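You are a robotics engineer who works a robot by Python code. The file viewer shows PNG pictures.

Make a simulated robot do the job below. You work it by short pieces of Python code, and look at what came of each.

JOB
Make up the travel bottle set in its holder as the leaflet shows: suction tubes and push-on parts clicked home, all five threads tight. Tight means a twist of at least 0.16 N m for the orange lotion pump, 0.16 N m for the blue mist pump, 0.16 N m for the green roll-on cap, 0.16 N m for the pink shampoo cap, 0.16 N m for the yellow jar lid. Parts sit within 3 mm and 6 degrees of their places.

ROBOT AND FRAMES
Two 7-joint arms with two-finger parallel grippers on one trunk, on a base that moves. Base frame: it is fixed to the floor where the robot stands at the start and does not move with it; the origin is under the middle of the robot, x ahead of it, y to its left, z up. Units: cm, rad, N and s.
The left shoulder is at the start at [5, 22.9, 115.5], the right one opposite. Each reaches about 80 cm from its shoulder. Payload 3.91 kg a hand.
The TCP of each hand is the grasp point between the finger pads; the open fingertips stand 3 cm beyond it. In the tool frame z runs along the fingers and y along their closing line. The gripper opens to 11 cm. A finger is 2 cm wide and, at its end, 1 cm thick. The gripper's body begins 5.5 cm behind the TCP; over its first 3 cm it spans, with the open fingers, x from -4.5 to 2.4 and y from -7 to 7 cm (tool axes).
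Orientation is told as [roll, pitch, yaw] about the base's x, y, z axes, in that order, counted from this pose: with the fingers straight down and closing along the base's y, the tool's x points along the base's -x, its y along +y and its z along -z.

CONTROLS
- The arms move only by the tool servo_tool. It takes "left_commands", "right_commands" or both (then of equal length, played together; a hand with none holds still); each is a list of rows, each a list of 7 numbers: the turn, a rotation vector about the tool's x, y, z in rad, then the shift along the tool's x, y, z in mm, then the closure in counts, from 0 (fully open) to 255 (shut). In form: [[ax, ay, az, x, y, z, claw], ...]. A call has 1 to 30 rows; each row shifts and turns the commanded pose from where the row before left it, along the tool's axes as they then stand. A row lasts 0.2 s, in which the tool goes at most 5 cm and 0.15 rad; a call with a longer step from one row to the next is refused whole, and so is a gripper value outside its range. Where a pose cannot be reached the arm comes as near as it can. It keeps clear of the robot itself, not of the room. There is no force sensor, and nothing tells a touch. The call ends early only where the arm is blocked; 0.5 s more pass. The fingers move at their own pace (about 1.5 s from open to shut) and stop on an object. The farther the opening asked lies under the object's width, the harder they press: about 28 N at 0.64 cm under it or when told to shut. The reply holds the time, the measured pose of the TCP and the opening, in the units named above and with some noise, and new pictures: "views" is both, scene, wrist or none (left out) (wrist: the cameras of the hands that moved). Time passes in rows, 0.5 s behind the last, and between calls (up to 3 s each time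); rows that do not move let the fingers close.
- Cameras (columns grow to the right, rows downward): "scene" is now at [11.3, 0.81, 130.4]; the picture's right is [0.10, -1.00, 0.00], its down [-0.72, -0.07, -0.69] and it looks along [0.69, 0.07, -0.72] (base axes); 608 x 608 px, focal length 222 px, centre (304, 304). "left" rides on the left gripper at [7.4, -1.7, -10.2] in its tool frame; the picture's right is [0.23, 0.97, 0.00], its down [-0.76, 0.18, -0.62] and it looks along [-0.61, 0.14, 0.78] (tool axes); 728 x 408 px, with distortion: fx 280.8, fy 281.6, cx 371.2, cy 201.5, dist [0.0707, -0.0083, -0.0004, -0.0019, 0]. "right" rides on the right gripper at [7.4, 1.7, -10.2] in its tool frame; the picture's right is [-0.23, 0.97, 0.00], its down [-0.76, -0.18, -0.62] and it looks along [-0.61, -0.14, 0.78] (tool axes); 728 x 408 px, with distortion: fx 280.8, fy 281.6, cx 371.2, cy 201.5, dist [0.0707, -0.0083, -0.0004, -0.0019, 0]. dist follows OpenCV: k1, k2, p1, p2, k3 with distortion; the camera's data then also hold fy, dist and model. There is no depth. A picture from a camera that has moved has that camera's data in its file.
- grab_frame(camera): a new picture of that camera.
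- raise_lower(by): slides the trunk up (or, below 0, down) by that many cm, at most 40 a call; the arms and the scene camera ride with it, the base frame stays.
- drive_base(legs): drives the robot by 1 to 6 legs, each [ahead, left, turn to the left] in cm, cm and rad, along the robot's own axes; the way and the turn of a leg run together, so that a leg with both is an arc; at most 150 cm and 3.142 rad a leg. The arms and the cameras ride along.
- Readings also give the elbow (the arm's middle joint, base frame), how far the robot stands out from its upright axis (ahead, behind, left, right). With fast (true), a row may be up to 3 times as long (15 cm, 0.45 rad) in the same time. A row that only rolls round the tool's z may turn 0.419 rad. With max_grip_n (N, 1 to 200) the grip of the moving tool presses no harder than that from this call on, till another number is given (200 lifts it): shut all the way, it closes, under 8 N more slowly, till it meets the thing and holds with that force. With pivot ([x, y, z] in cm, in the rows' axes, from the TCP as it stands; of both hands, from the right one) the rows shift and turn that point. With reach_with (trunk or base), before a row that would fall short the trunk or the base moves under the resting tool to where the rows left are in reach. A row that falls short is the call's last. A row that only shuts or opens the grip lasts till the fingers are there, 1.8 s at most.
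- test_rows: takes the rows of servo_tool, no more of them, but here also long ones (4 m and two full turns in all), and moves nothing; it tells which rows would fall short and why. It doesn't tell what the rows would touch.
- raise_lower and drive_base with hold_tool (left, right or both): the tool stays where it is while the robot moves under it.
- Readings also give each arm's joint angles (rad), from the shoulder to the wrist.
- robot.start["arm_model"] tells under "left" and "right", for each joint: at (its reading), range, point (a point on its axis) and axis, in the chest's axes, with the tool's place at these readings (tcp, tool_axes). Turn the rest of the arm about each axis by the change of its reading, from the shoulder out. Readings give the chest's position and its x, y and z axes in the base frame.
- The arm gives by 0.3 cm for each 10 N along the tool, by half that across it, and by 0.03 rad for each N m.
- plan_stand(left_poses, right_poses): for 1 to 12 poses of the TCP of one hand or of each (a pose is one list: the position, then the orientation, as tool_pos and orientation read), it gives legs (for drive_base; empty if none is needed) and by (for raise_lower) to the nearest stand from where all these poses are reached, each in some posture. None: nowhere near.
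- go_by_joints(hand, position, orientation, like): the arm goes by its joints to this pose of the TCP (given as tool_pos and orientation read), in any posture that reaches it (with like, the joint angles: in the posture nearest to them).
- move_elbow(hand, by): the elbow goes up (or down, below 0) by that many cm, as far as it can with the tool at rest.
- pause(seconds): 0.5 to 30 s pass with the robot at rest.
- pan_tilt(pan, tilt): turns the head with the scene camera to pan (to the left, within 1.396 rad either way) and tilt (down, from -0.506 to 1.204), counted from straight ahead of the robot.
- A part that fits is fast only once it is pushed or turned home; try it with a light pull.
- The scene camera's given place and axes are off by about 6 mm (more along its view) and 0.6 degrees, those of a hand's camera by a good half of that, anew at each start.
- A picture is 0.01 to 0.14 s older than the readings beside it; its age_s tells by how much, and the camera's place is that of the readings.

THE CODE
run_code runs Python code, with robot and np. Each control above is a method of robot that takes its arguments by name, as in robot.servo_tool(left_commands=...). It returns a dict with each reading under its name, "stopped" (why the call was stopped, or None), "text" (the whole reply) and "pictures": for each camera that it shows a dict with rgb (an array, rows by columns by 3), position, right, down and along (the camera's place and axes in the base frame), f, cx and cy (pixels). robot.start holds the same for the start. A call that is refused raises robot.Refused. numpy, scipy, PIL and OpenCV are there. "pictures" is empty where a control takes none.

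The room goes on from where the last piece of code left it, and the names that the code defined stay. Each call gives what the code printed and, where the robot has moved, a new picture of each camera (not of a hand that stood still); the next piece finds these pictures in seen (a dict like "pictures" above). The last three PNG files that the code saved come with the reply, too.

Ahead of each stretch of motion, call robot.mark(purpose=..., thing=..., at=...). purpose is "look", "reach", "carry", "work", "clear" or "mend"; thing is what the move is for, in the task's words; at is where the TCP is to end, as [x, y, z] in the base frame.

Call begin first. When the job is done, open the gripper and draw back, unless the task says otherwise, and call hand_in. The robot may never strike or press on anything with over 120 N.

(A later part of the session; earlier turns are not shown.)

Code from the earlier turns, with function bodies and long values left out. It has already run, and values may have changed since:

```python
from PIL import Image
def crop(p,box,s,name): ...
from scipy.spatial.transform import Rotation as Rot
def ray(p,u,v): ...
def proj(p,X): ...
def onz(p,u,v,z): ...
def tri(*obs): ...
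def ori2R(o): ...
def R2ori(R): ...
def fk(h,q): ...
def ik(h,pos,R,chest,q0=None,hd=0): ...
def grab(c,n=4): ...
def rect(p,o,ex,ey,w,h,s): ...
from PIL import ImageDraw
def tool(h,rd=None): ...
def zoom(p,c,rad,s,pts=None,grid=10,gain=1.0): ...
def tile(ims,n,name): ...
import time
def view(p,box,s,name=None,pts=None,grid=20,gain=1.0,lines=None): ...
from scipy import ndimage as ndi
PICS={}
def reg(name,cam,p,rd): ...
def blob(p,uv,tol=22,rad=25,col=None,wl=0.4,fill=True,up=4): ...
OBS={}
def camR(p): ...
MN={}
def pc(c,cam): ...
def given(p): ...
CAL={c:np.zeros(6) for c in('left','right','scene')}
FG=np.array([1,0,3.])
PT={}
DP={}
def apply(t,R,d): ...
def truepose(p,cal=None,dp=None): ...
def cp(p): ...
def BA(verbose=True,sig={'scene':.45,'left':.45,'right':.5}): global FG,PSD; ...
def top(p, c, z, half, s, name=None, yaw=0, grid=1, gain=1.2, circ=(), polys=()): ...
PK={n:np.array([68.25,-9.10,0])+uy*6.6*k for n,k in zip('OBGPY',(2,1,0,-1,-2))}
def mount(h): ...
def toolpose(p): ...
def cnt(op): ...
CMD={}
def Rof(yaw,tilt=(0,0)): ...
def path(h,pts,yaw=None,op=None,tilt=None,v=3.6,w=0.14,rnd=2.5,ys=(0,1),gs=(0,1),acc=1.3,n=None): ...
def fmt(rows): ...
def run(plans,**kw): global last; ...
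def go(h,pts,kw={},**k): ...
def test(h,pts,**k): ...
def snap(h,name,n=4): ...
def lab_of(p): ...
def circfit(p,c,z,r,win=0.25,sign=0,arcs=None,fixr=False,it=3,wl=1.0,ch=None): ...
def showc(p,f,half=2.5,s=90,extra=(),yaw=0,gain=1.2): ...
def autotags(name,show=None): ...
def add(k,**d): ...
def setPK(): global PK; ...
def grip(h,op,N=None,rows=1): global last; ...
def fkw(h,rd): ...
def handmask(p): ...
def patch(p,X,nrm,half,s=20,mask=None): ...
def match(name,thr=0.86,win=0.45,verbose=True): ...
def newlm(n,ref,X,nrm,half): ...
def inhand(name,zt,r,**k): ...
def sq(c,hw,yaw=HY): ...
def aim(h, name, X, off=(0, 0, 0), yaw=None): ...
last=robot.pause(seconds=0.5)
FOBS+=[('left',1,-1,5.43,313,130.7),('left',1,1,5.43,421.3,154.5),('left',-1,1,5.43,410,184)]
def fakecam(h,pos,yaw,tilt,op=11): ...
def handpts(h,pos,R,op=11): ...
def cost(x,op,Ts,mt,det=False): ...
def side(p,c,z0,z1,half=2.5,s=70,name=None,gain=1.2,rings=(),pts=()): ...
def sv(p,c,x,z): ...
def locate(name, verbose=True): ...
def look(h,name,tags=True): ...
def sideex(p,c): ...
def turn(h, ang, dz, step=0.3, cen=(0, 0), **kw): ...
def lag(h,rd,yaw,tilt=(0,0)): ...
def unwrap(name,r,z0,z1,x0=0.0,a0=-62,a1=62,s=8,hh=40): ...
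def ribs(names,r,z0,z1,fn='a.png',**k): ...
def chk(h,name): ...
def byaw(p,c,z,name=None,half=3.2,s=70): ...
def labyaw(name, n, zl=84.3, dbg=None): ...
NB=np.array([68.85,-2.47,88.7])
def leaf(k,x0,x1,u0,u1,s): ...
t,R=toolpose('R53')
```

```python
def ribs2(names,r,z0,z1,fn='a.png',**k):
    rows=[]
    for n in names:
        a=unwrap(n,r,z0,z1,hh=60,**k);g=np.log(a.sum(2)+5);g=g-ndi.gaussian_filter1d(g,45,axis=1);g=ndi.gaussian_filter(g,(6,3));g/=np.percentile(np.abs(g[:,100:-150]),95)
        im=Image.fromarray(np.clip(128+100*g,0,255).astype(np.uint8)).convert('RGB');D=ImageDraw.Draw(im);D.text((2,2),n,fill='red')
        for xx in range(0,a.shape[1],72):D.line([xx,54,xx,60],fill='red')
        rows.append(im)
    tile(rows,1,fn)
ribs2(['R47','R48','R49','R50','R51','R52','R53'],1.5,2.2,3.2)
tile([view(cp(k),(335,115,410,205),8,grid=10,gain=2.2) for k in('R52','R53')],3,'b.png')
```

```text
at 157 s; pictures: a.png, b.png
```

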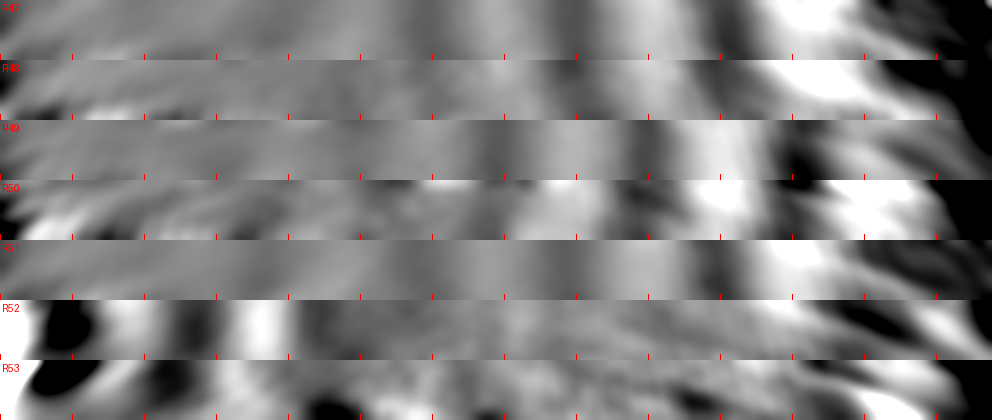

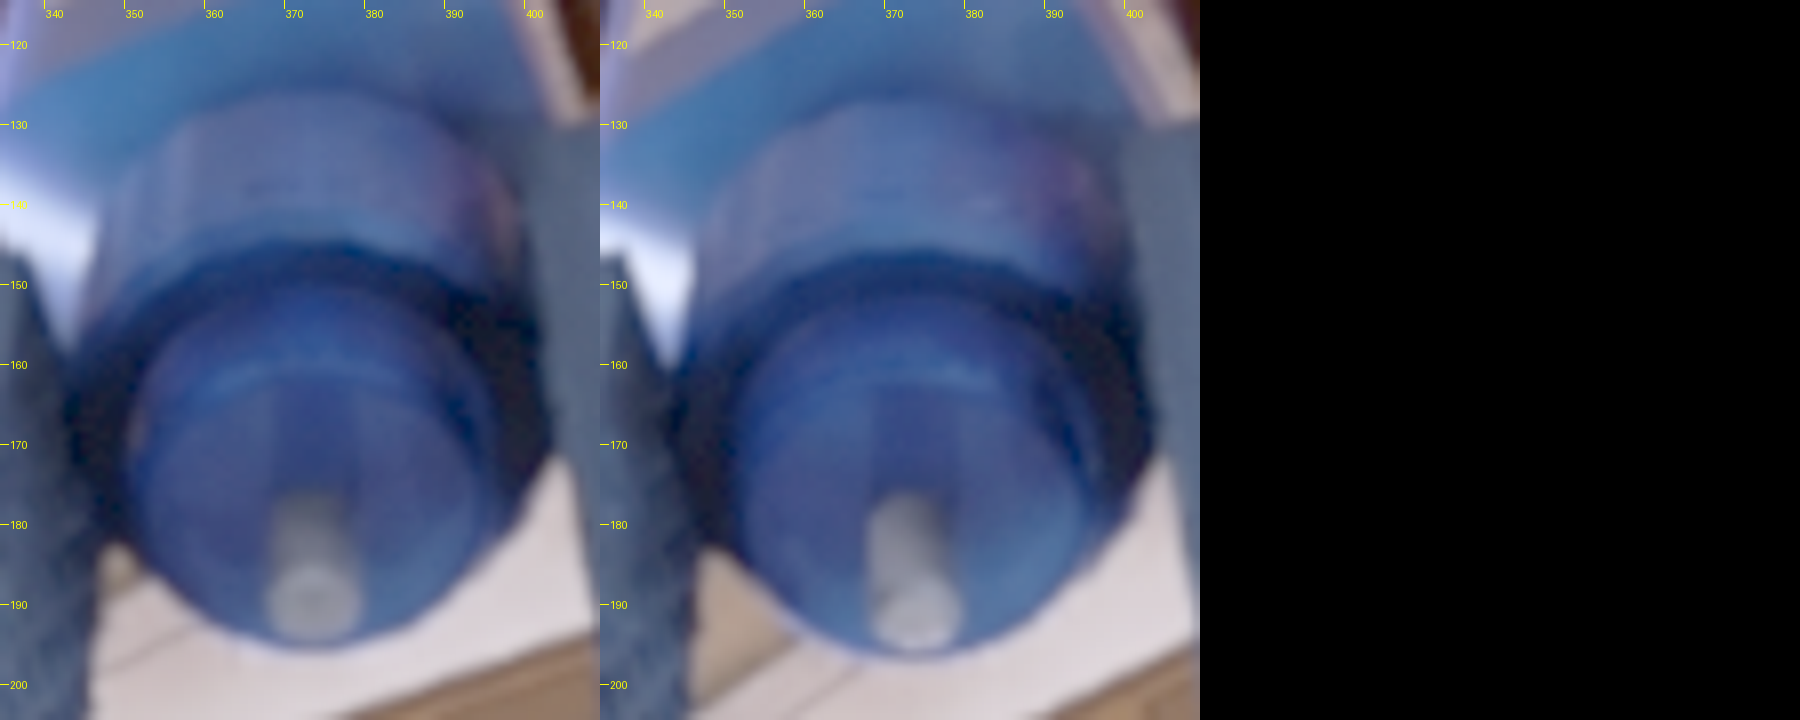

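```python
snap('right','R53b',n=16)
turn('right',.47,0,step=.2)
snap('right','R54',n=16);print(lag('right',last,CMD['right']['yaw'])[0])
turn('right',.157,0,step=.1)
snap('right','R55',n=16);match('R55');locate('R55');print(lag('right',last,CMD['right']['yaw'])[0],labyaw('R55','B'))
ribs2(['R52','R53b','R54','R55'],1.5,2.15,3.1)
tile([view(cp(k),(335,115,410,205),6,grid=10,gain=2.0) for k in('R53b','R54','R55')],3,'b.png')
```

```text
R53b tool-cmd [-0.02  0.12  0.35]
right t=157.6 n 4 cmd [68.75 -2.61 90.53] yaw -1.027 read-cmd [0.09 0.09 0.37] [ 5. -6. -0.] open 3.01 q [1.375, 0.087, -1.478, 1.309, -1.782, 1.585, -0.974]
R54 tool-cmd [0.13 0.08 0.36]
[ 5.02 -6.13  2.44]
right t=158.5 n 3 cmd [68.75 -2.61 90.53] yaw -1.184 read-cmd [0.11 0.07 0.36] [2. 1. 0.] open 3.03 q [1.37, 0.086, -1.47, 1.302, -1.785, 1.592, -0.82]
R55 tool-cmd [0.13 0.08 0.36]
R55 8 []
R55 n 8 dp [-0.11 -0.08  0.04] rms 0.21
[ 4.41 -1.43 -2.08] [-10.6 -11.2]
at 158 s; pictures: scene, right, a.png, b.png
```

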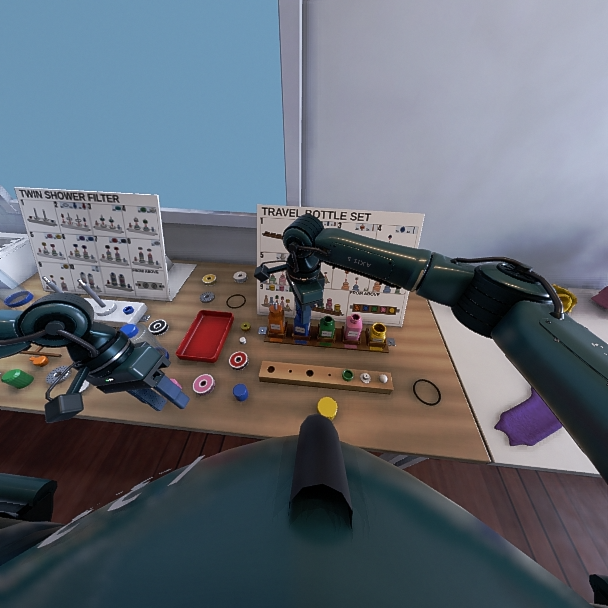

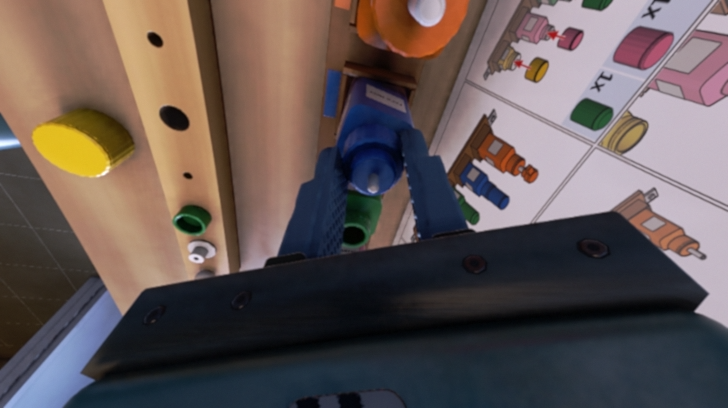

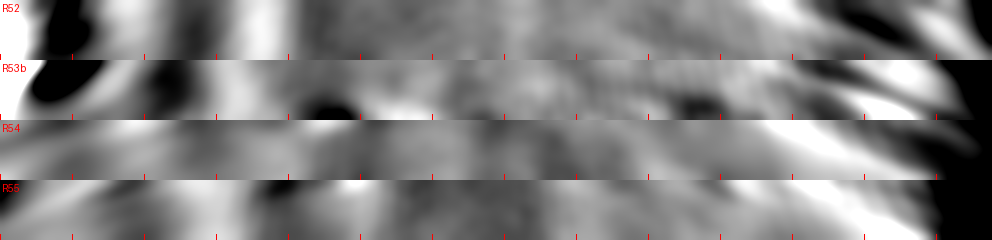

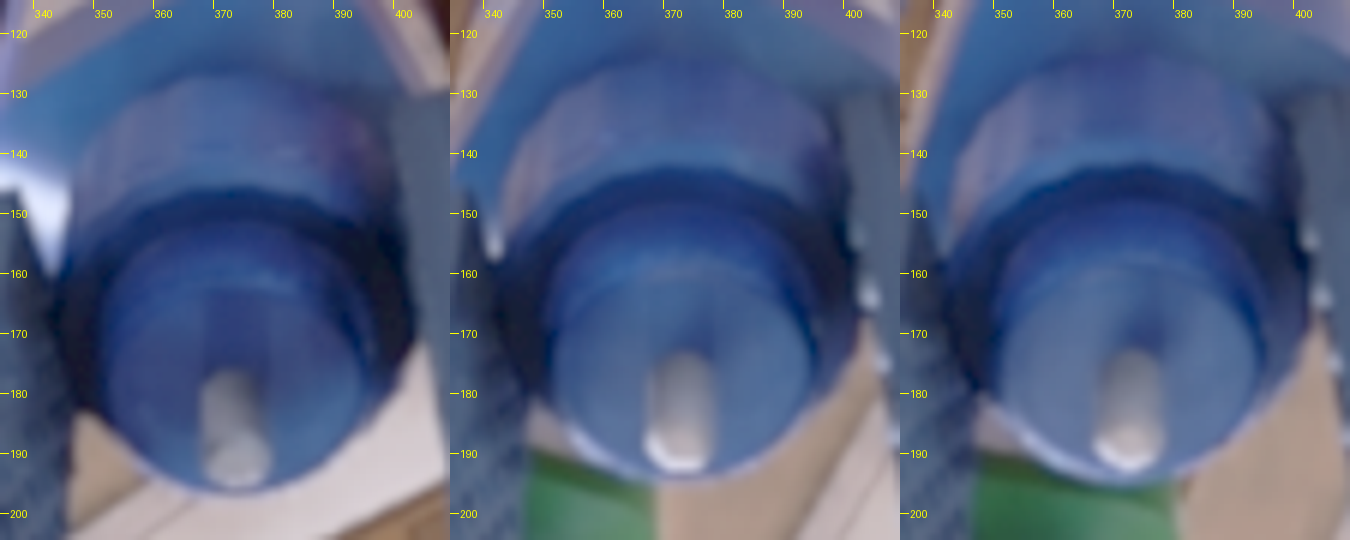

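```python
turn('right',-.19,0,step=.1)
p=chk('right','R56');print(labyaw('R56','B'),labyaw('R56','O'))
ribs2(['R55','R56'],1.5,2.15,3.1)
for k in('R27','R28','R32','R35','R38','R48','R50','R53','R55','R56'):print(k,toolpose(k)[0],DP[k][:3])
```

```text
right t=159.3 n 3 cmd [68.75 -2.61 90.53] yaw -0.994 read-cmd [ 0.04 -0.06  0.43] [  4.  -1. -12.] open 3.0 q [1.377, 0.087, -1.482, 1.304, -1.775, 1.585, -0.998]
R56 tool-cmd [ 0.01 -0.05  0.4 ]
R56 8 []
R56 n 8 dp [-0.04 -0.07  0.03] rms 0.15
   tool [68.72 -2.74 90.96] lag [  3.   -0.6 -10.6]
[-0.2  0.6] [5.1 2.6]
R27 [69.22  4.06 92.09] [-0.1   0.01 -0.07]
R28 [69.27  4.17 91.98] [0.01 0.06 0.1 ]
R32 [69.25  4.16 91.73] [0.04 0.09 0.06]
R35 [69.23  4.   91.58] [-0.18 -0.01  0.04]
R38 [69.2   4.09 91.53] [-0.16  0.04  0.08]
R48 [68.79 -2.49 91.24] [0.   0.11 0.01]
R50 [68.74 -2.55 91.12] [-0.03 -0.03 -0.08]
R53 [68.69 -2.54 90.93] [-0.04 -0.04  0.06]
R55 [68.76 -2.62 90.94] [-0.11 -0.08  0.04]
R56 [68.72 -2.74 90.96] [-0.04 -0.07  0.03]
at 159 s; pictures: scene, right, a.png
```

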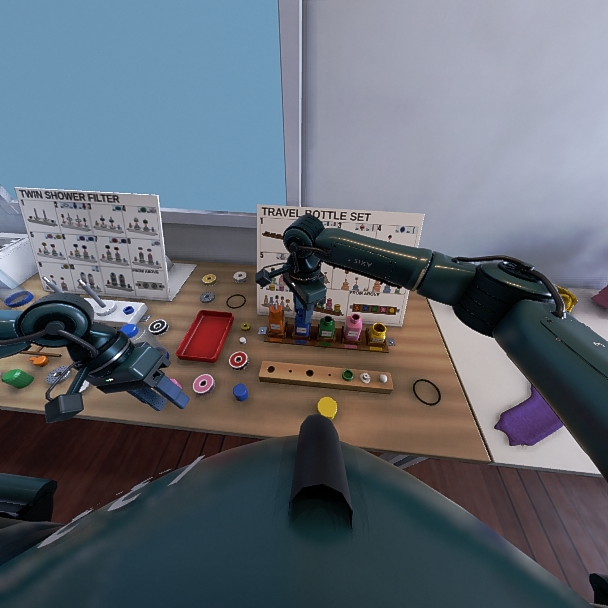

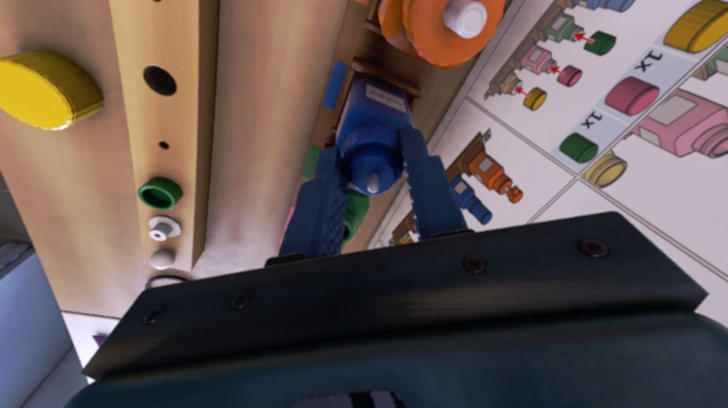

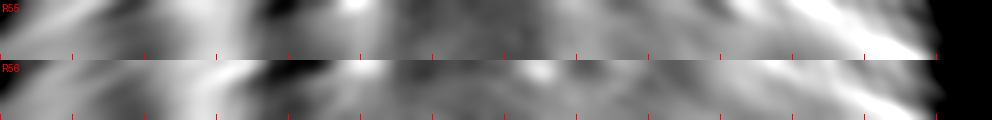

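```python
robot.mark(purpose='clear',thing='blue mist pump',at=[68.8,-2.5,96])
grip('right',4.0)
robot.mark(purpose='reach',thing='green roll-on ball housing',at=[55.62,-13.31,86.1])
c=CMD['right']['p'];wp=[np.r_[c[:2],96.3],(55.55,-13.37,94.5),(55.55,-13.37,89.3)]
go('right',wp,yaw=.7,op=3.4,ys=(.1,.95),gs=(.3,1),rnd=1.2)
p=look('right','R57')
f=circfit(p,PT['hous'],PT['hous'][2],.94,win=.15,sign=1);print(f['c'],f['r'],f['inl'])
t,R=toolpose('R57');print(t,R.T@(f['c']-t))
view(p,(180,0,560,220),3,'a.png',pts=[proj(p,PT[n]) for n in('noz','ball','tBb','tOb','hous','lidY')])
```

```text
right grip t=159.9 open 4.03 read-cmd [ 0.07 -0.21  0.17] None
right t=163.8 n 17 cmd [ 55.55 -13.37  89.3 ] yaw 0.700 read-cmd [-0.05  0.02  0.37] [ 2.  3. -7.] open 3.44 q [1.328, 0.553, -1.557, 2.058, -1.803, 1.567, -2.398]
R57 tool-cmd [-0.03  0.09  0.3 ]
R57 [('tagY', [-0.8, -0.1]), ('tagG', [-0.3, 0.0])]
R57 4 ['ocapT']
R57 n 6 dp [ 0.02  0.04 -0.1 ] rms 0.45
[ 55.68 -13.35  83.91] 0.9111347224147907 0.9222222222222223
[ 55.56 -13.26  89.5 ] [-0.05 -0.14  5.59]
at 164 s; pictures: scene, right, a.png
```

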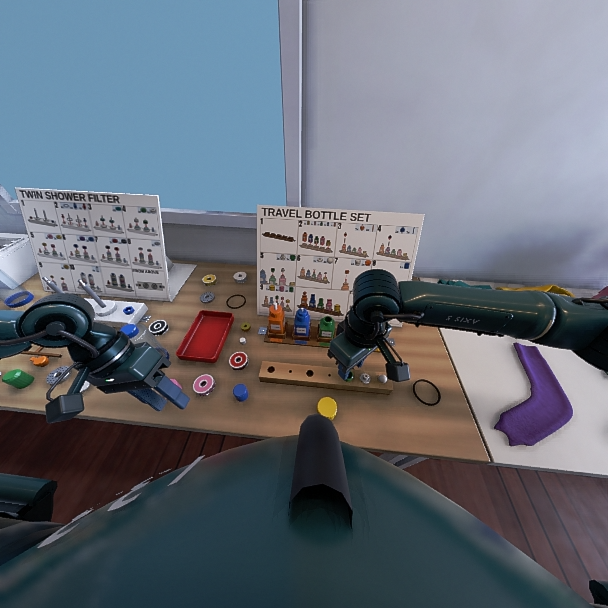

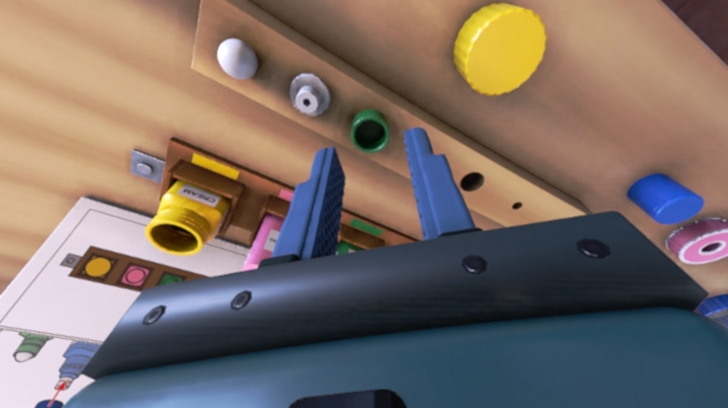

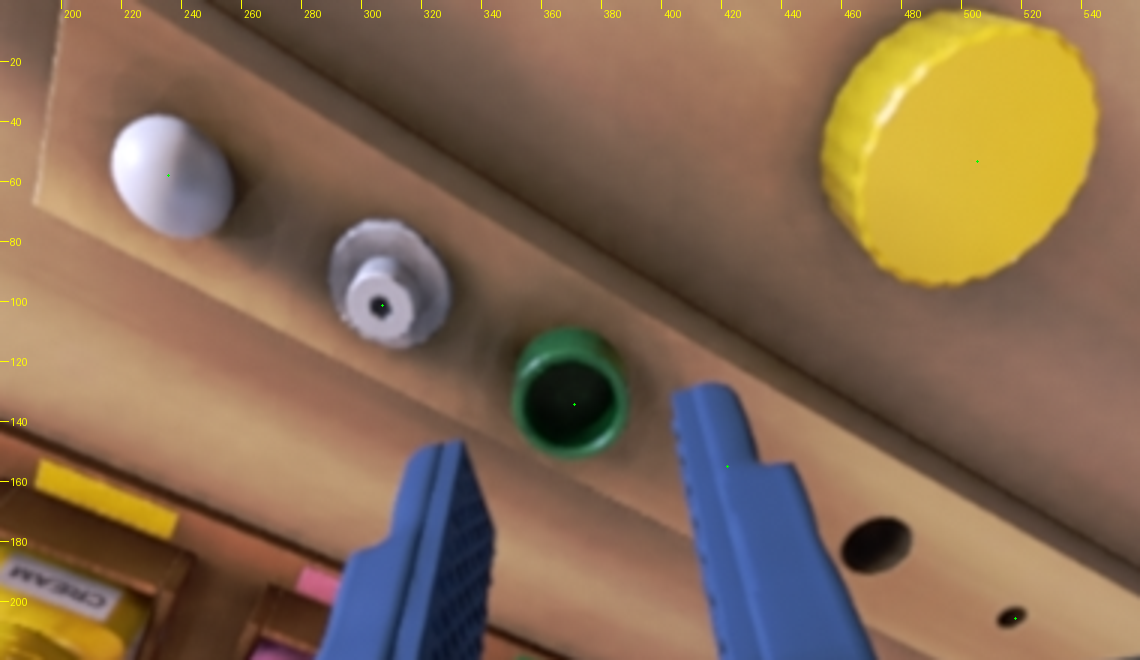

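```python
import scipy.sparse as sp_
from scipy.sparse.linalg import spsolve
add('R57',hous=f['uv'],noz=(306.2,101.5),ball=(237,58),tOb=(516.7,205.3),rBR=(190,67))
fl=circfit(p,PT['lidY'],PT['lidY'][2],2.0,win=.25,arcs=[(-60,150)]);print(fl['c'],fl['r'],fl['inl']);add('R57',lidY=fl['uv'])
def BA(verbose=True,sig={'scene':.45,'left':.4,'right':.45},its=6):
    global FG,PSD
    pts=[n for n in OBS if len(OBS[n])>=2];pn=[k for k in PICS if any(k in OBS[n] for n in pts)];cams=list(CAL)
    for n in pts:
        if n not in PT: PT[n]=tri(*[(cp(k),*uv) for k,uv in OBS[n].items()])[0]
    ob=[(i,pn.index(k),uv) for i,n in enumerate(pts) for k,uv in OBS[n].items()]
    I=np.array([o[0] for o in ob]);J=np.array([o[1] for o in ob]);UV=np.array([o[2] for o in ob])
    pcam=np.array([cams.index(PICS[k]['cam']) for k in pn]);C=pcam[J];G=[given(PICS[k]) for k in pn];Gt=np.array([g[0] for g in G]);GR_=np.array([g[1] for g in G])
    sg=np.array([sig[c] for c in cams])[C][:,None];isS=(C==cams.index('scene'))[:,None]
    cal=np.array([CAL[c] for c in cams]);dp=np.array([DP.get(k,np.zeros(6)) for k in pn]);X=np.array([PT[n] for n in pts]);fg=FG.copy()
    def pr(cal,dp,X):
        t=Gt+np.einsum('nij,nj->ni',GR_,cal[pcam,:3])+dp[:,:3];R=Rot.from_rotvec(dp[:,3:]).as_matrix()@GR_@Rot.from_rotvec(cal[pcam,3:]).as_matrix()
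        c=np.einsum('nji,nj->ni',R[J],X[I]-t[J]);return (np.where(isS,pc(c,'scene'),pc(c,'left'))-UV)/sg
    def fr(cal,fg):
        o=[]
        for c,sx,sy,op,u,v in FOBS:
            t,R=apply(*MN[c],cal[cams.index(c)]);o.append(pc((np.array([sx*fg[0],sy*(op/2+fg[1]),fg[2]])-t)@R,c)-[u,v])
        return np.ravel(o)/.5
    o1=21;o2=o1+6*len(pn);N=o2+3*len(pts)
    w=np.r_[np.concatenate([[1/.25]*3+[1/.005]*3 if c!='scene' else [2.]*3+[1/.008]*3 for c in cams]),1/.08,1/.15,1/.08,np.concatenate([[1/(.15 if k in('S0','L0','R0') else .07)]*3+[1/.0015]*3 for k in pn]),np.full(3*len(pts),1e-3)]
    for it in range(its):
        r0=pr(cal,dp,X);ww=1/np.sqrt(1+(r0**2).sum(1,keepdims=True)/5);rows=np.arange(2*len(ob)).reshape(-1,2);RI=[];CI=[];V=[];e=1e-5
        for k in range(6):
            d=np.zeros(6);d[k]=e
            for jac,col in(((pr(cal+d,dp,X)-r0)/e,6*C+k),((pr(cal,dp+d,X)-r0)/e,o1+6*J+k))+((((pr(cal,dp,X+d[:3])-r0)/e,o2+3*I+k),) if k<3 else ()):
                RI.append(rows.ravel());CI.append(np.repeat(col,2));V.append((jac*ww).ravel())
        A=sp_.csr_matrix((np.concatenate(V),(np.concatenate(RI),np.concatenate(CI))),shape=(2*len(ob),N));H=(A.T@A).toarray();g=A.T@(r0*ww).ravel()
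        f0=fr(cal,fg);z=np.r_[cal.ravel(),fg];F=np.stack([(fr((z+e*np.eye(21)[k])[:18].reshape(3,6),(z+e*np.eye(21)[k])[18:])-f0)/e for k in range(21)],1)
        H[:21,:21]+=F.T@F;g[:21]+=F.T@f0
        H[np.diag_indices(N)]+=w**2;g+=w**2*np.r_[cal.ravel(),fg-[1,0,3],dp.ravel(),np.zeros(3*len(pts))]
        dx=-np.linalg.solve(H,g);cal=cal+dx[:18].reshape(3,6);fg=fg+dx[18:21];dp=dp+dx[o1:o2].reshape(-1,6);X=X+dx[o2:].reshape(-1,3)
    cov=np.sqrt(np.diag(np.linalg.inv(H)));FG=fg;PSD={}
    for i,c in enumerate(cams):CAL[c]=cal[i]
    for j,k in enumerate(pn):DP[k]=dp[j]
    for i,n in enumerate(pts):PT[n]=X[i];PSD[n]=cov[o2+3*i:o2+3*i+3]
    r0=pr(cal,dp,X)*sg;setPK()
    if verbose:
        for i,c in enumerate(cams):print(c,cal[i,:3],cal[i,3:]*1000,'sd',cov[6*i:6*i+3],cov[6*i+3:6*i+6]*1000)
        print('fingers',fg,'rms',np.sqrt((r0**2).mean()),'dp sd',dp[:,:3].std(0),'bad',[(pts[I[i]],pn[J[i]],r0[i].round(1).tolist()) for i in np.nonzero(np.linalg.norm(r0,axis=1)>1.6)[0]])
t0=time.time();BA();print(time.time()-t0)
for n in('hous','noz','ball','nG','nY','nB','nO','lidY','tagG','rBR','btn','ocap','knob','head','capP','capG'):print(n,PT[n],PSD[n])
t,R=toolpose('R57');print(t,R.T@(PT['hous']-t))
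```

```text
[49.03 -8.61 82.67] 2.037292454760236 0.8113207547169812
left [ 0.41 -0.04  0.01] [-5.66 -5.38 -3.41] sd [0.02 0.04 0.05] [1.07 0.8  0.73]
right [-0.05  0.17  0.2 ] [-1.69  0.43  6.57] sd [0.01 0.04 0.05] [0.8  0.7  0.61]
scene [ 0.56 -0.54  0.53] [ -3.34   7.13 -12.49] sd [0.11 0.14 0.09] [2.1  1.71 1.33]
fingers [0.97 0.09 2.85] rms 0.19773784609959527 dp sd [0.04 0.04 0.03] bad []
0.5034539699554443
hous [ 55.67 -13.32  83.96] [0.03 0.02 0.06]
noz [ 55.44 -17.31  84.1 ] [0.02 0.02 0.06]
ball [ 55.17 -21.14  83.63] [0.04 0.03 0.08]
nG [68.43 -9.06 87.6 ] [0.03 0.02 0.06]
nY [ 67.64 -22.18  85.81] [0.04 0.03 0.08]
nB [68.89 -2.49 88.81] [0.02 0.02 0.06]
nO [69.34  4.13 89.59] [0.02 0.02 0.06]
lidY [49.02 -8.58 82.7 ] [0.03 0.03 0.08]
tagG [65.54 -8.91 80.7 ] [0.02 0.02 0.06]
rBR [ 57.04 -23.42  82.84] [0.03 0.03 0.07]
btn [65.58 13.06 81.3 ] [0.04 0.03 0.07]
ocap [51.74 10.27 82.68] [0.08 0.06 0.14]
knob [52.31 46.85 81.47] [0.05 0.07 0.13]
head [57.46 60.47 81.22] [0.07 0.17 0.17]
capP [51.98 25.63 83.09] [0.23 0.19 0.4 ]
capG [52.72 60.8  83.17] [0.24 0.59 0.44]
[ 55.53 -13.26  89.55] [-0.09 -0.14  5.59]
at 164 s; pictures: none, as the robot has not moved
```

```python
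ZT=80.15
g=aim('right','R57',np.r_[PT['hous'][:2],86.05])
go('right',[g+[0,0,1.6],g],v=1.5,op=3.2,rnd=.5)
grip('right',0,N=25)
p=look('right','R58');t,R=toolpose('R58');print(t);zH=t[2]
fh=inhand('R58',zH-PT['hous'][2],.92,win=.15,sign=1);print(fh['tool'],fh['r'],fh['inl'])
robot.mark(purpose='carry',thing='green roll-on ball housing',at=[68.43,-9.06,90.8])
held=np.array([fh['tool'][0],0,0]);hs=zH-82.85   # shoulder below the TCP
c=CMD['right']['p'];g=aim('right','R58',np.r_[PT['nG'][:2],87.6+hs+3.4],off=held)
go('right',[np.r_[c[:2],g[2]+.8],g+[0,0,.8],g],v=2.6,rnd=.6)
p=look('right','R59');q=look('left','L22')
t,R=toolpose('R59');f=circfit(p,PT['nG'],87.6,.88,win=.2,sign=1,arcs=[(90,350)]);print(f['c'],f['r'],f['inl'],'in tool',R.T@(f['c']-t),R.T@(PT['nG']-t))
tile([showc(p,f,2.5,80,yaw=.7,gain=1.5),view(q,(0,170,130,300),4,gain=1.3)],2,'a.png')
```

```text
right t=164.8 n 3 cmd [ 55.7  -13.42  85.8 ] yaw 0.700 read-cmd [0.08 0.09 0.17] [ 2.  3. -7.] open 3.21 q [1.271, 0.546, -1.606, 2.012, -1.883, 1.51, -2.421]
right grip t=165.6 open 2.21 read-cmd [-0.08  0.15  0.27] None
R58 tool-cmd [-0.07  0.18  0.25]
R58 [('tagY', [0.0, -0.5])]
R58 1 []
R58 n 2 dp [ 0.03 -0.    0.  ] rms 0.18
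[ 55.65 -13.24  86.05]
[-0.02 -0.    2.1 ] 0.9260250015065513 0.7666666666666667
right t=168.0 n 10 cmd [68.46 -9.25 93.95] yaw 0.700 read-cmd [-0.06 -0.14  0.45] [ 2.  3. -7.] open 2.21 q [1.449, 0.295, -1.478, 1.489, -1.689, 1.618, -2.717]
R59 tool-cmd [-0.11 -0.17  0.36]
R59 [('tagG', [0.4, -1.3]), ('tagB', [0.7, -1.1]), ('tagO', [0.3, -0.8])]
R59 5 ['red']
R59 n 8 dp [0.07 0.   0.02] rms 0.08
L22 tool-cmd [-0.06  0.03 -0.17]
L22 [('tagY', [-0.3, 0.1]), ('tagG', [-0.4, -0.2])]
L22 1 ['pink']
L22 n 3 dp [ 0.01  0.02 -0.01] rms 0.09
[68.4  -9.08 87.6 ] 0.8577997978844992 0.8 in tool [-0.23  0.26  6.73] [-0.25  0.26  6.73]
at 168 s; pictures: scene, right, a.png
```

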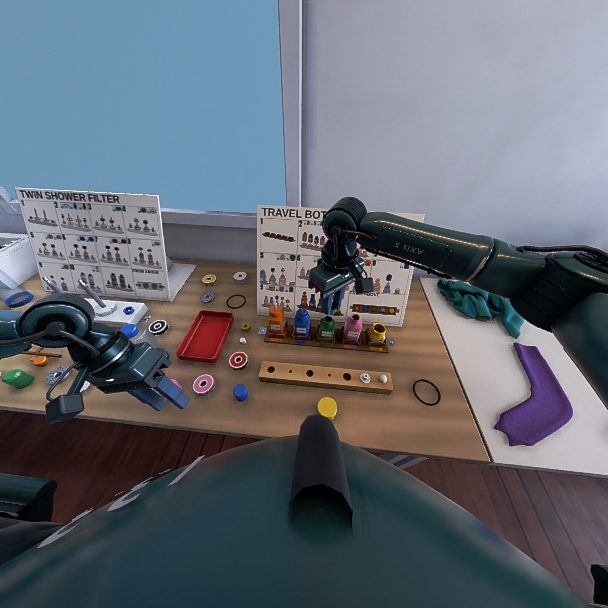

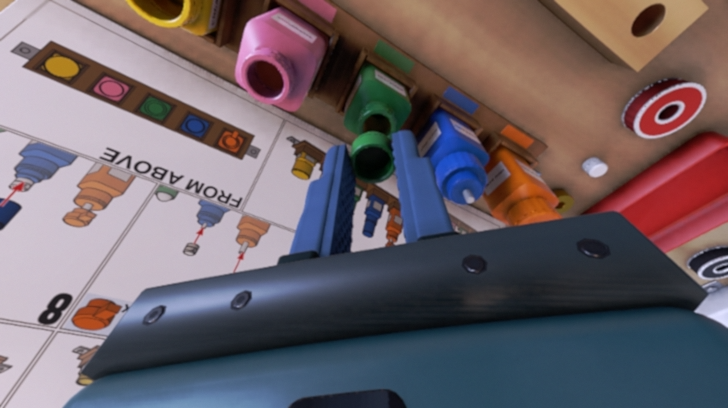

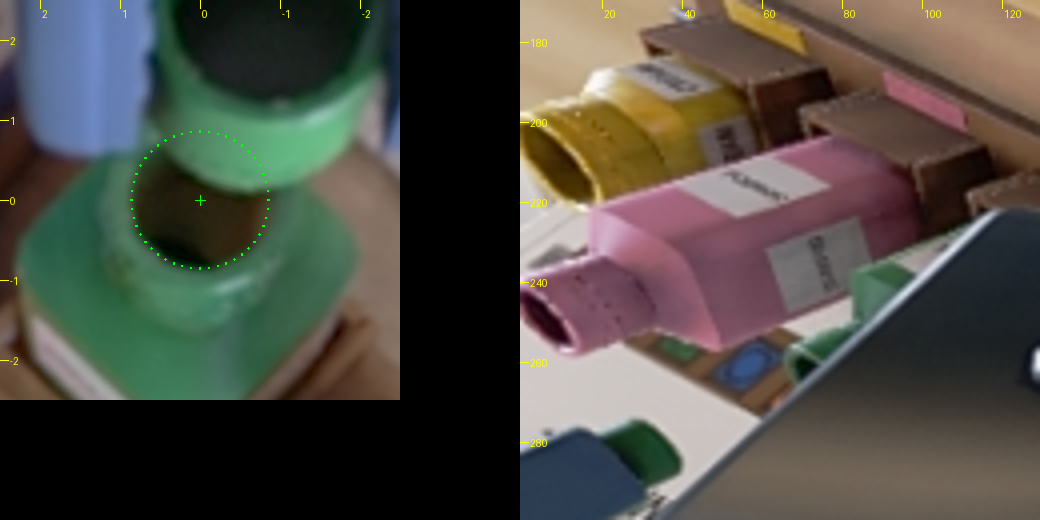

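```python
add('R59',nG=f['uv'])
fp_=circfit(p,PK['P'],89.15,.88,win=.25,sign=1);print(fp_['c'],fp_['r'],fp_['inl']);add('R59',nP=fp_['uv'])
for k in('R41','R44','R39'):
    ff=circfit(cp(k),fp_['c'],89.15,.88,win=.25,sign=1);print(k,ff['c'],ff['r'],ff['inl'])
    if ff['inl']>.6:add(k,nP=ff['uv'])
BA(False);print(PT['nP'],PT['nG'])
t,R=toolpose('R59')
im0=side(cp('L22'),PT['nG'],86,93,2.2,80,gain=1.6,rings=[(1.15,t[2]-hs,t),(1.18,87.6)])
g=aim('right','R59',np.r_[PT['nG'][:2],87.6+hs+1.3],off=held)
go('right',[g+[0,0,1.0],g],v=.9,acc=.45,rnd=.4)
p=look('right','R60');q=look('left','L23')
t,R=toolpose('R60');print(t,'neck in tool',R.T@(PT['nG']-t))
tile([im0,side(q,PT['nG'],86,93,2.2,80,gain=1.6,rings=[(1.15,t[2]-hs,t),(1.18,87.6)]),view(p,(332,90,412,190),5,gain=1.5,pts=proj(p,[PT['nG']+1.18*np.array([np.cos(a),np.sin(a),0]) for a in np.arange(0,6.28,.3)]))],3,'a.png')
```

```text
[ 68.11 -15.65  89.15] 0.8824589777152272 1.0
R41 [ 68.16 -15.64  89.15] 0.8559248942224041 0.9555555555555556
R44 [ 68.16 -15.65  89.15] 0.8542463699960212 1.0
R39 [ 68.18 -15.65  89.15] 0.8628913112927307 0.8333333333333334
[ 68.09 -15.63  89.2 ] [68.42 -9.06 87.6 ]
right t=169.1 n 4 cmd [68.44 -8.92 91.72] yaw 0.700 read-cmd [-0.14 -0.09  0.31] [ 2.  3. -7.] open 2.21 q [1.414, 0.281, -1.504, 1.471, -1.721, 1.58, -2.717]
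R60 tool-cmd [-0.1  -0.03  0.31]
R60 [('tagG', [0.8, -0.8]), ('tagB', [1.3, -0.5]), ('tagO', [1.0, -0.4])]
R60 4 ['red']
R60 n 7 dp [ 0.06 -0.02 -0.02] rms 0.10
L23 tool-cmd [-0.06  0.03 -0.18]
L23 [('tagY', [-0.4, -0.0]), ('tagG', [-0.3, -0.2])]
L23 1 ['pink']
L23 n 3 dp [ 0.01  0.01 -0.01] rms 0.07
[68.4  -8.98 92.01] neck in tool [ 0.03 -0.08  4.41]
at 169 s; pictures: scene, right, a.png
```

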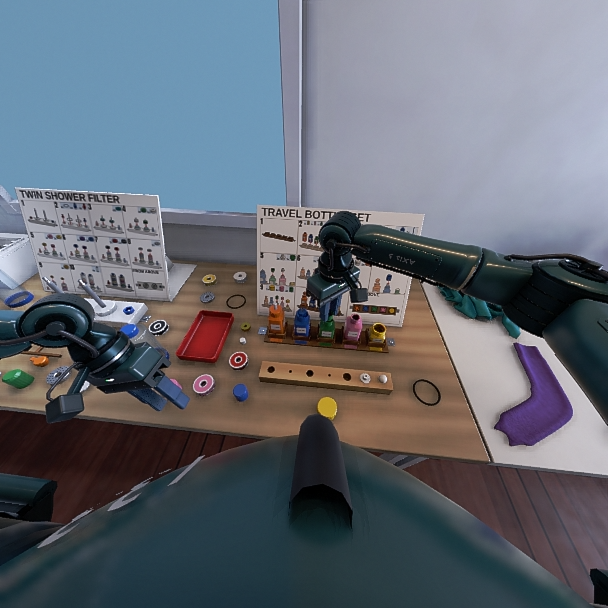

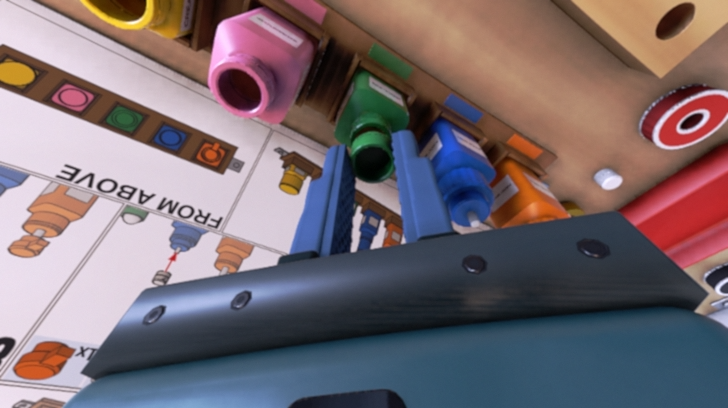

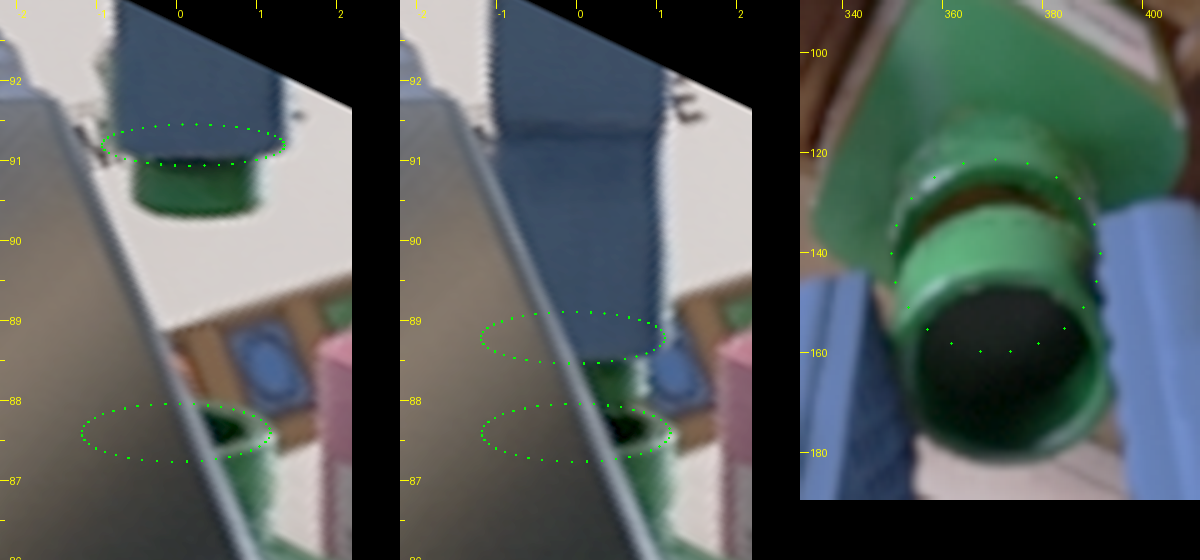

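```python
robot.mark(purpose='work',thing='green roll-on ball housing',at=[68.42,-9.06,90.8])
d=R@np.array([.03,-.06,0]);d[2]=0;c=CMD['right']['p']+d
go('right',[c+[0,0,-.3],c+[0,0,-1.85]],v=.35,acc=.25,rnd=.1)
p=look('right','R61');q=look('left','L24')
t,R=toolpose('R61');print(t,'neck in tool',R.T@(PT['nG']-t),hs)
fh2=inhand('R61',zH-PT['hous'][2],.92,win=.15,sign=1);print(fh2['tool'],fh2['r'],fh2['inl'])
tile([side(q,PT['nG'],86,91,2.2,90,gain=1.6,rings=[(1.18,87.6)]),view(p,(332,100,412,190),5,gain=1.5)],3,'a.png')
```

```text
right t=170.7 n 7 cmd [68.46 -8.99 89.87] yaw 0.700 read-cmd [ 0.01 -0.06  0.97] [ -0.  -1. -10.] open 2.21 q [1.395, 0.279, -1.518, 1.464, -1.74, 1.557, -2.719]
R61 tool-cmd [-0.03 -0.06  0.93]
R61 [('tagG', [-0.8, -0.2]), ('tagB', [-0.6, 0.0]), ('tagO', [-0.9, 0.1])]
R61 2 []
R61 n 5 dp [-0.01  0.04  0.01] rms 0.10
L24 tool-cmd [-0.1   0.03 -0.17]
L24 [('tagY', [-0.1, 0.1]), ('tagG', [-0.3, -0.2])]
L24 1 ['pink']
L24 n 3 dp [ 0.01  0.01 -0.  ] rms 0.12
[68.42 -8.99 90.81] neck in tool [ 0.04 -0.05  3.21] 3.201367504447873
[-0.02 -0.01  2.09] 0.9323365115358695 0.6555555555555556
at 171 s; pictures: scene, right, a.png
```

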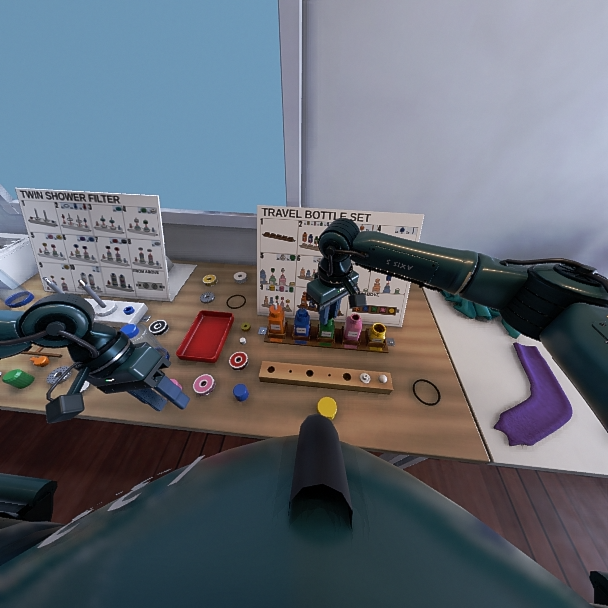

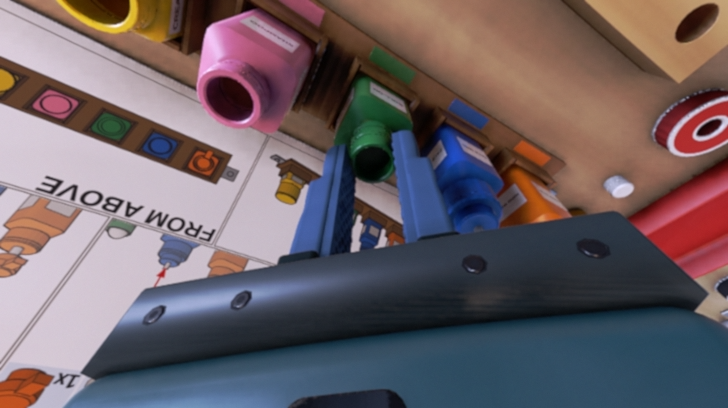

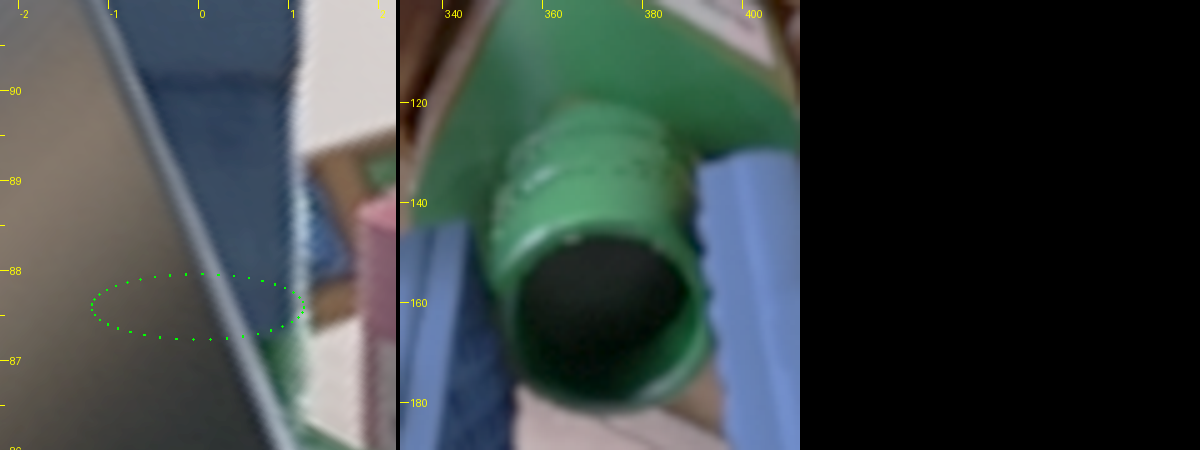

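```python
c=CMD['right']['p']
go('right',[c+[0,0,1.1]],v=.6,acc=.4)
p=look('right','R62');t,R=toolpose('R62');print(t)
tile([view(cp(k),(325,65,425,190),4,gain=1.5) for k in('R61','R62')],2,'a.png')
```

```text
right t=171.5 n 3 cmd [68.46 -8.99 90.97] yaw 0.700 read-cmd [0.02 0.08 0.35] [-5.  3. -9.] open 2.21 q [1.405, 0.276, -1.513, 1.463, -1.73, 1.571, -2.717]
R62 tool-cmd [0.03 0.08 0.29]
R62 [('tagG', [0.0, 0.4]), ('tagB', [-0.0, 0.2]), ('tagO', [-0.5, 0.2])]
R62 3 []
R62 n 6 dp [-0.03 -0.02  0.06] rms 0.08
[68.46 -8.93 91.32]
at 172 s; pictures: scene, right, a.png
```

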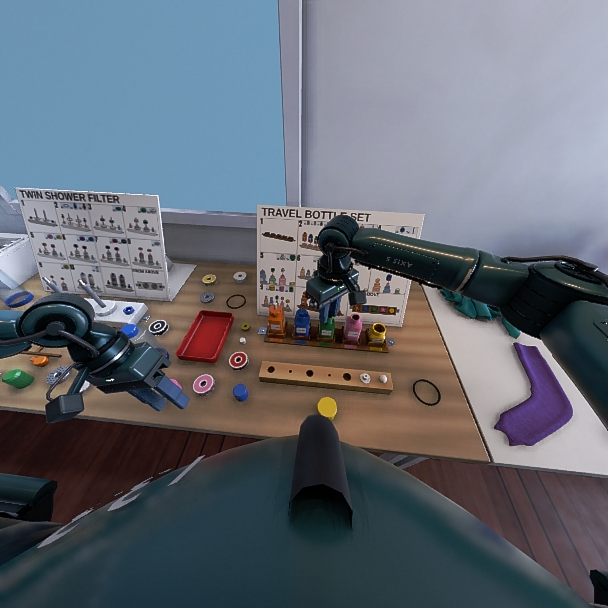

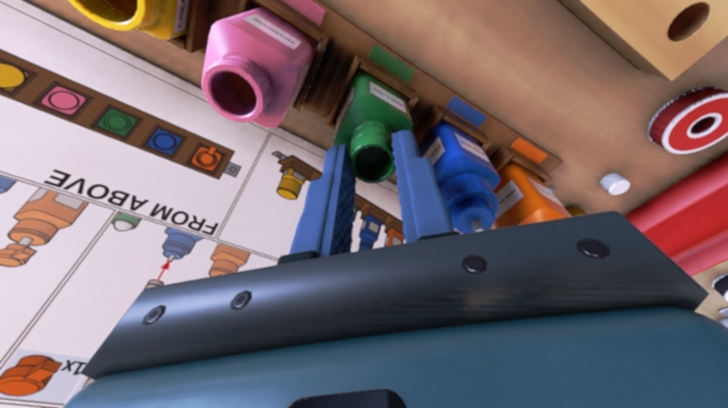

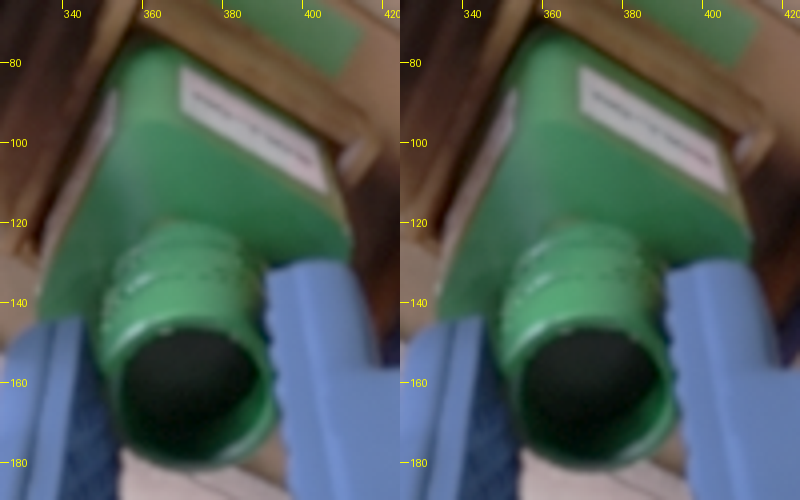

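```python
c=CMD['right']['p']
go('right',[c+[0,0,-.55]],v=.6,acc=.4)
robot.mark(purpose='clear',thing='green roll-on ball housing',at=[68.4,-9.06,94])
grip('right',3.0)
robot.mark(purpose='reach',thing='white shampoo spout',at=[55.44,-17.31,86.15])
c=CMD['right']['p'];wp=[np.r_[c[:2],93.6],(55.42,-17.4,93.2),(55.42,-17.4,89.2)]
go('right',wp,op=2.4,gs=(.3,1),rnd=1.0)
p=look('right','R63')
f=circfit(p,PT['noz'],PT['noz'][2],.2,win=.1,sign=1);print(f['c'],f['r'],f['inl']);add('R63',noz=f['uv'])
view(p,(180,0,560,220),3,'a.png',pts=[proj(p,PT[n]) for n in('noz','ball','tBb','rBR','rFR','lidY')])
locate('R63');t,R=toolpose('R63');print(t,R.T@(PT['noz']-t))
```

```text
right t=172.2 n 2 cmd [68.46 -8.99 90.42] yaw 0.700 read-cmd [ 0.02 -0.05  0.44] [-5.  3. -9.] open 2.21 q [1.4, 0.274, -1.518, 1.461, -1.737, 1.564, -2.719]
right grip t=172.9 open 3.01 read-cmd [-0.09  0.19  0.44] None
right t=175.0 n 9 cmd [ 55.42 -17.4   89.2 ] yaw 0.700 read-cmd [ 0.11 -0.14  0.53] [ 2.  1. -7.] open 2.42 q [1.321, 0.7, -1.541, 2.119, -1.801, 1.553, -2.484]
R63 tool-cmd [ 0.06 -0.11  0.49]
R63 [('tagY', [-0.2, 0.0])]
R63 0 []
R63 n 1 dp [-0.    0.01 -0.  ] rms 0.02
[ 55.47 -17.28  84.11] 0.171779241284397 1.0
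R63 n 2 dp [-0.02 -0.01 -0.02] rms 0.18
[ 55.46 -17.51  89.68] [-0.1   0.15  5.57]
at 175 s; pictures: scene, right, a.png
```

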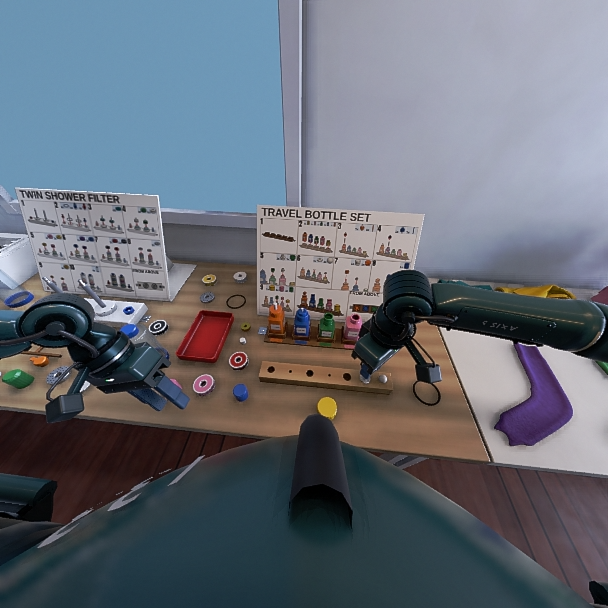

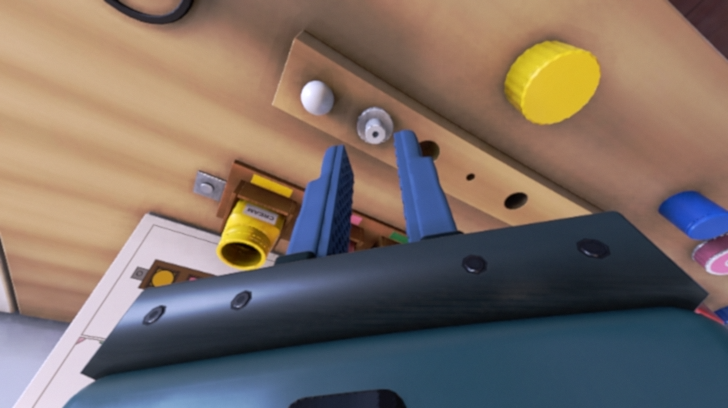

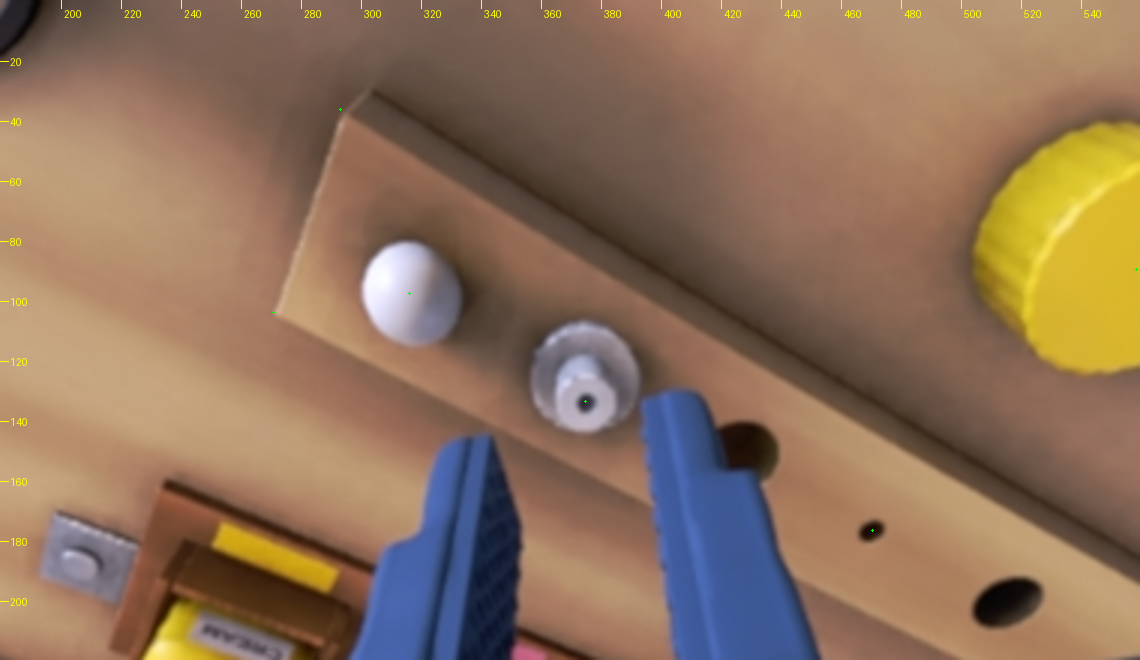

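```python
add('R63',tBb=(470.3,176.3),rBR=(271.3,104.3),ball=(317,97.3));locate('R63')
g=aim('right','R63',np.r_[PT['noz'][:2],86.15])
go('right',[g+[0,0,1.6],g],v=1.5,op=2.2,rnd=.5)
grip('right',0,N=25)
p=look('right','R64');t,R=toolpose('R64');print(t);zN=t[2]
fn=inhand('R64',zN-PT['noz'][2],.18,win=.1,sign=1);print(fn['tool'],fn['r'],fn['inl'])
robot.mark(purpose='carry',thing='white shampoo spout',at=[68.09,-15.63,92.5])
held=np.array([fn['tool'][0],0,0]);hs=zN-82.85
c=CMD['right']['p'];g=aim('right','R64',np.r_[PT['nP'][:2],89.2+hs+1.5],off=held)
go('right',[np.r_[c[:2],g[2]+1.2],g+[0,0,1.2],g],v=2.6,rnd=.8)
p=look('right','R65');q=look('left','L25')
t,R=toolpose('R65');print(t,'neck in tool',R.T@(PT['nP']-t))
tile([side(q,PT['nP'],87,92,2.2,90,gain=1.4,rings=[(1.15,t[2]-hs,t),(1.18,89.2)]),view(p,(332,90,412,190),5,gain=1.2,pts=proj(p,[PT['nP']+1.18*np.array([np.cos(a),np.sin(a),0]) for a in np.arange(0,6.28,.3)]))],3,'a.png')
```

```text
R63 n 5 dp [-0.02 -0.03  0.02] rms 0.28
right t=176.0 n 3 cmd [ 55.4  -17.18  85.64] yaw 0.700 read-cmd [-0.17  0.21  0.47] [ 1. -2. -9.] open 2.15 q [1.257, 0.674, -1.595, 2.082, -1.894, 1.499, -2.478]
right grip t=176.9 open 1.11 read-cmd [0.06 0.   0.5 ] None
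R64 tool-cmd [0.02 0.02 0.42]
R64 [('tagY', [-0.7, -0.7])]
R64 0 []
R64 n 1 dp [0.02 0.04 0.01] rms 0.08
[ 55.44 -17.12  86.07]
[0.06 0.01 1.97] 0.15494617159019816 1.0
right t=179.4 n 10 cmd [ 68.1  -15.66  93.49] yaw 0.700 read-cmd [ 0.02 -0.02  0.37] [  4.   2. -10.] open 1.11 q [1.428, 0.476, -1.466, 1.595, -1.695, 1.611, -2.789]
R65 tool-cmd [ 0.06 -0.01  0.32]
R65 [('tagG', [0.3, 0.8]), ('tagB', [0.2, 0.5]), ('tagO', [-0.2, 0.6])]
R65 7 []
R65 n 10 dp [-0.04 -0.06 -0.  ] rms 0.16
L25 tool-cmd [-0.07  0.03 -0.17]
L25 [('tagY', [-0.1, 0.1]), ('tagG', [-0.2, -0.1])]
L25 1 ['pink']
L25 n 3 dp [ 0.01  0.01 -0.  ] rms 0.08
[ 68.12 -15.73  93.81] neck in tool [-0.04  0.07  4.61]
at 179 s; pictures: scene, right, a.png
```

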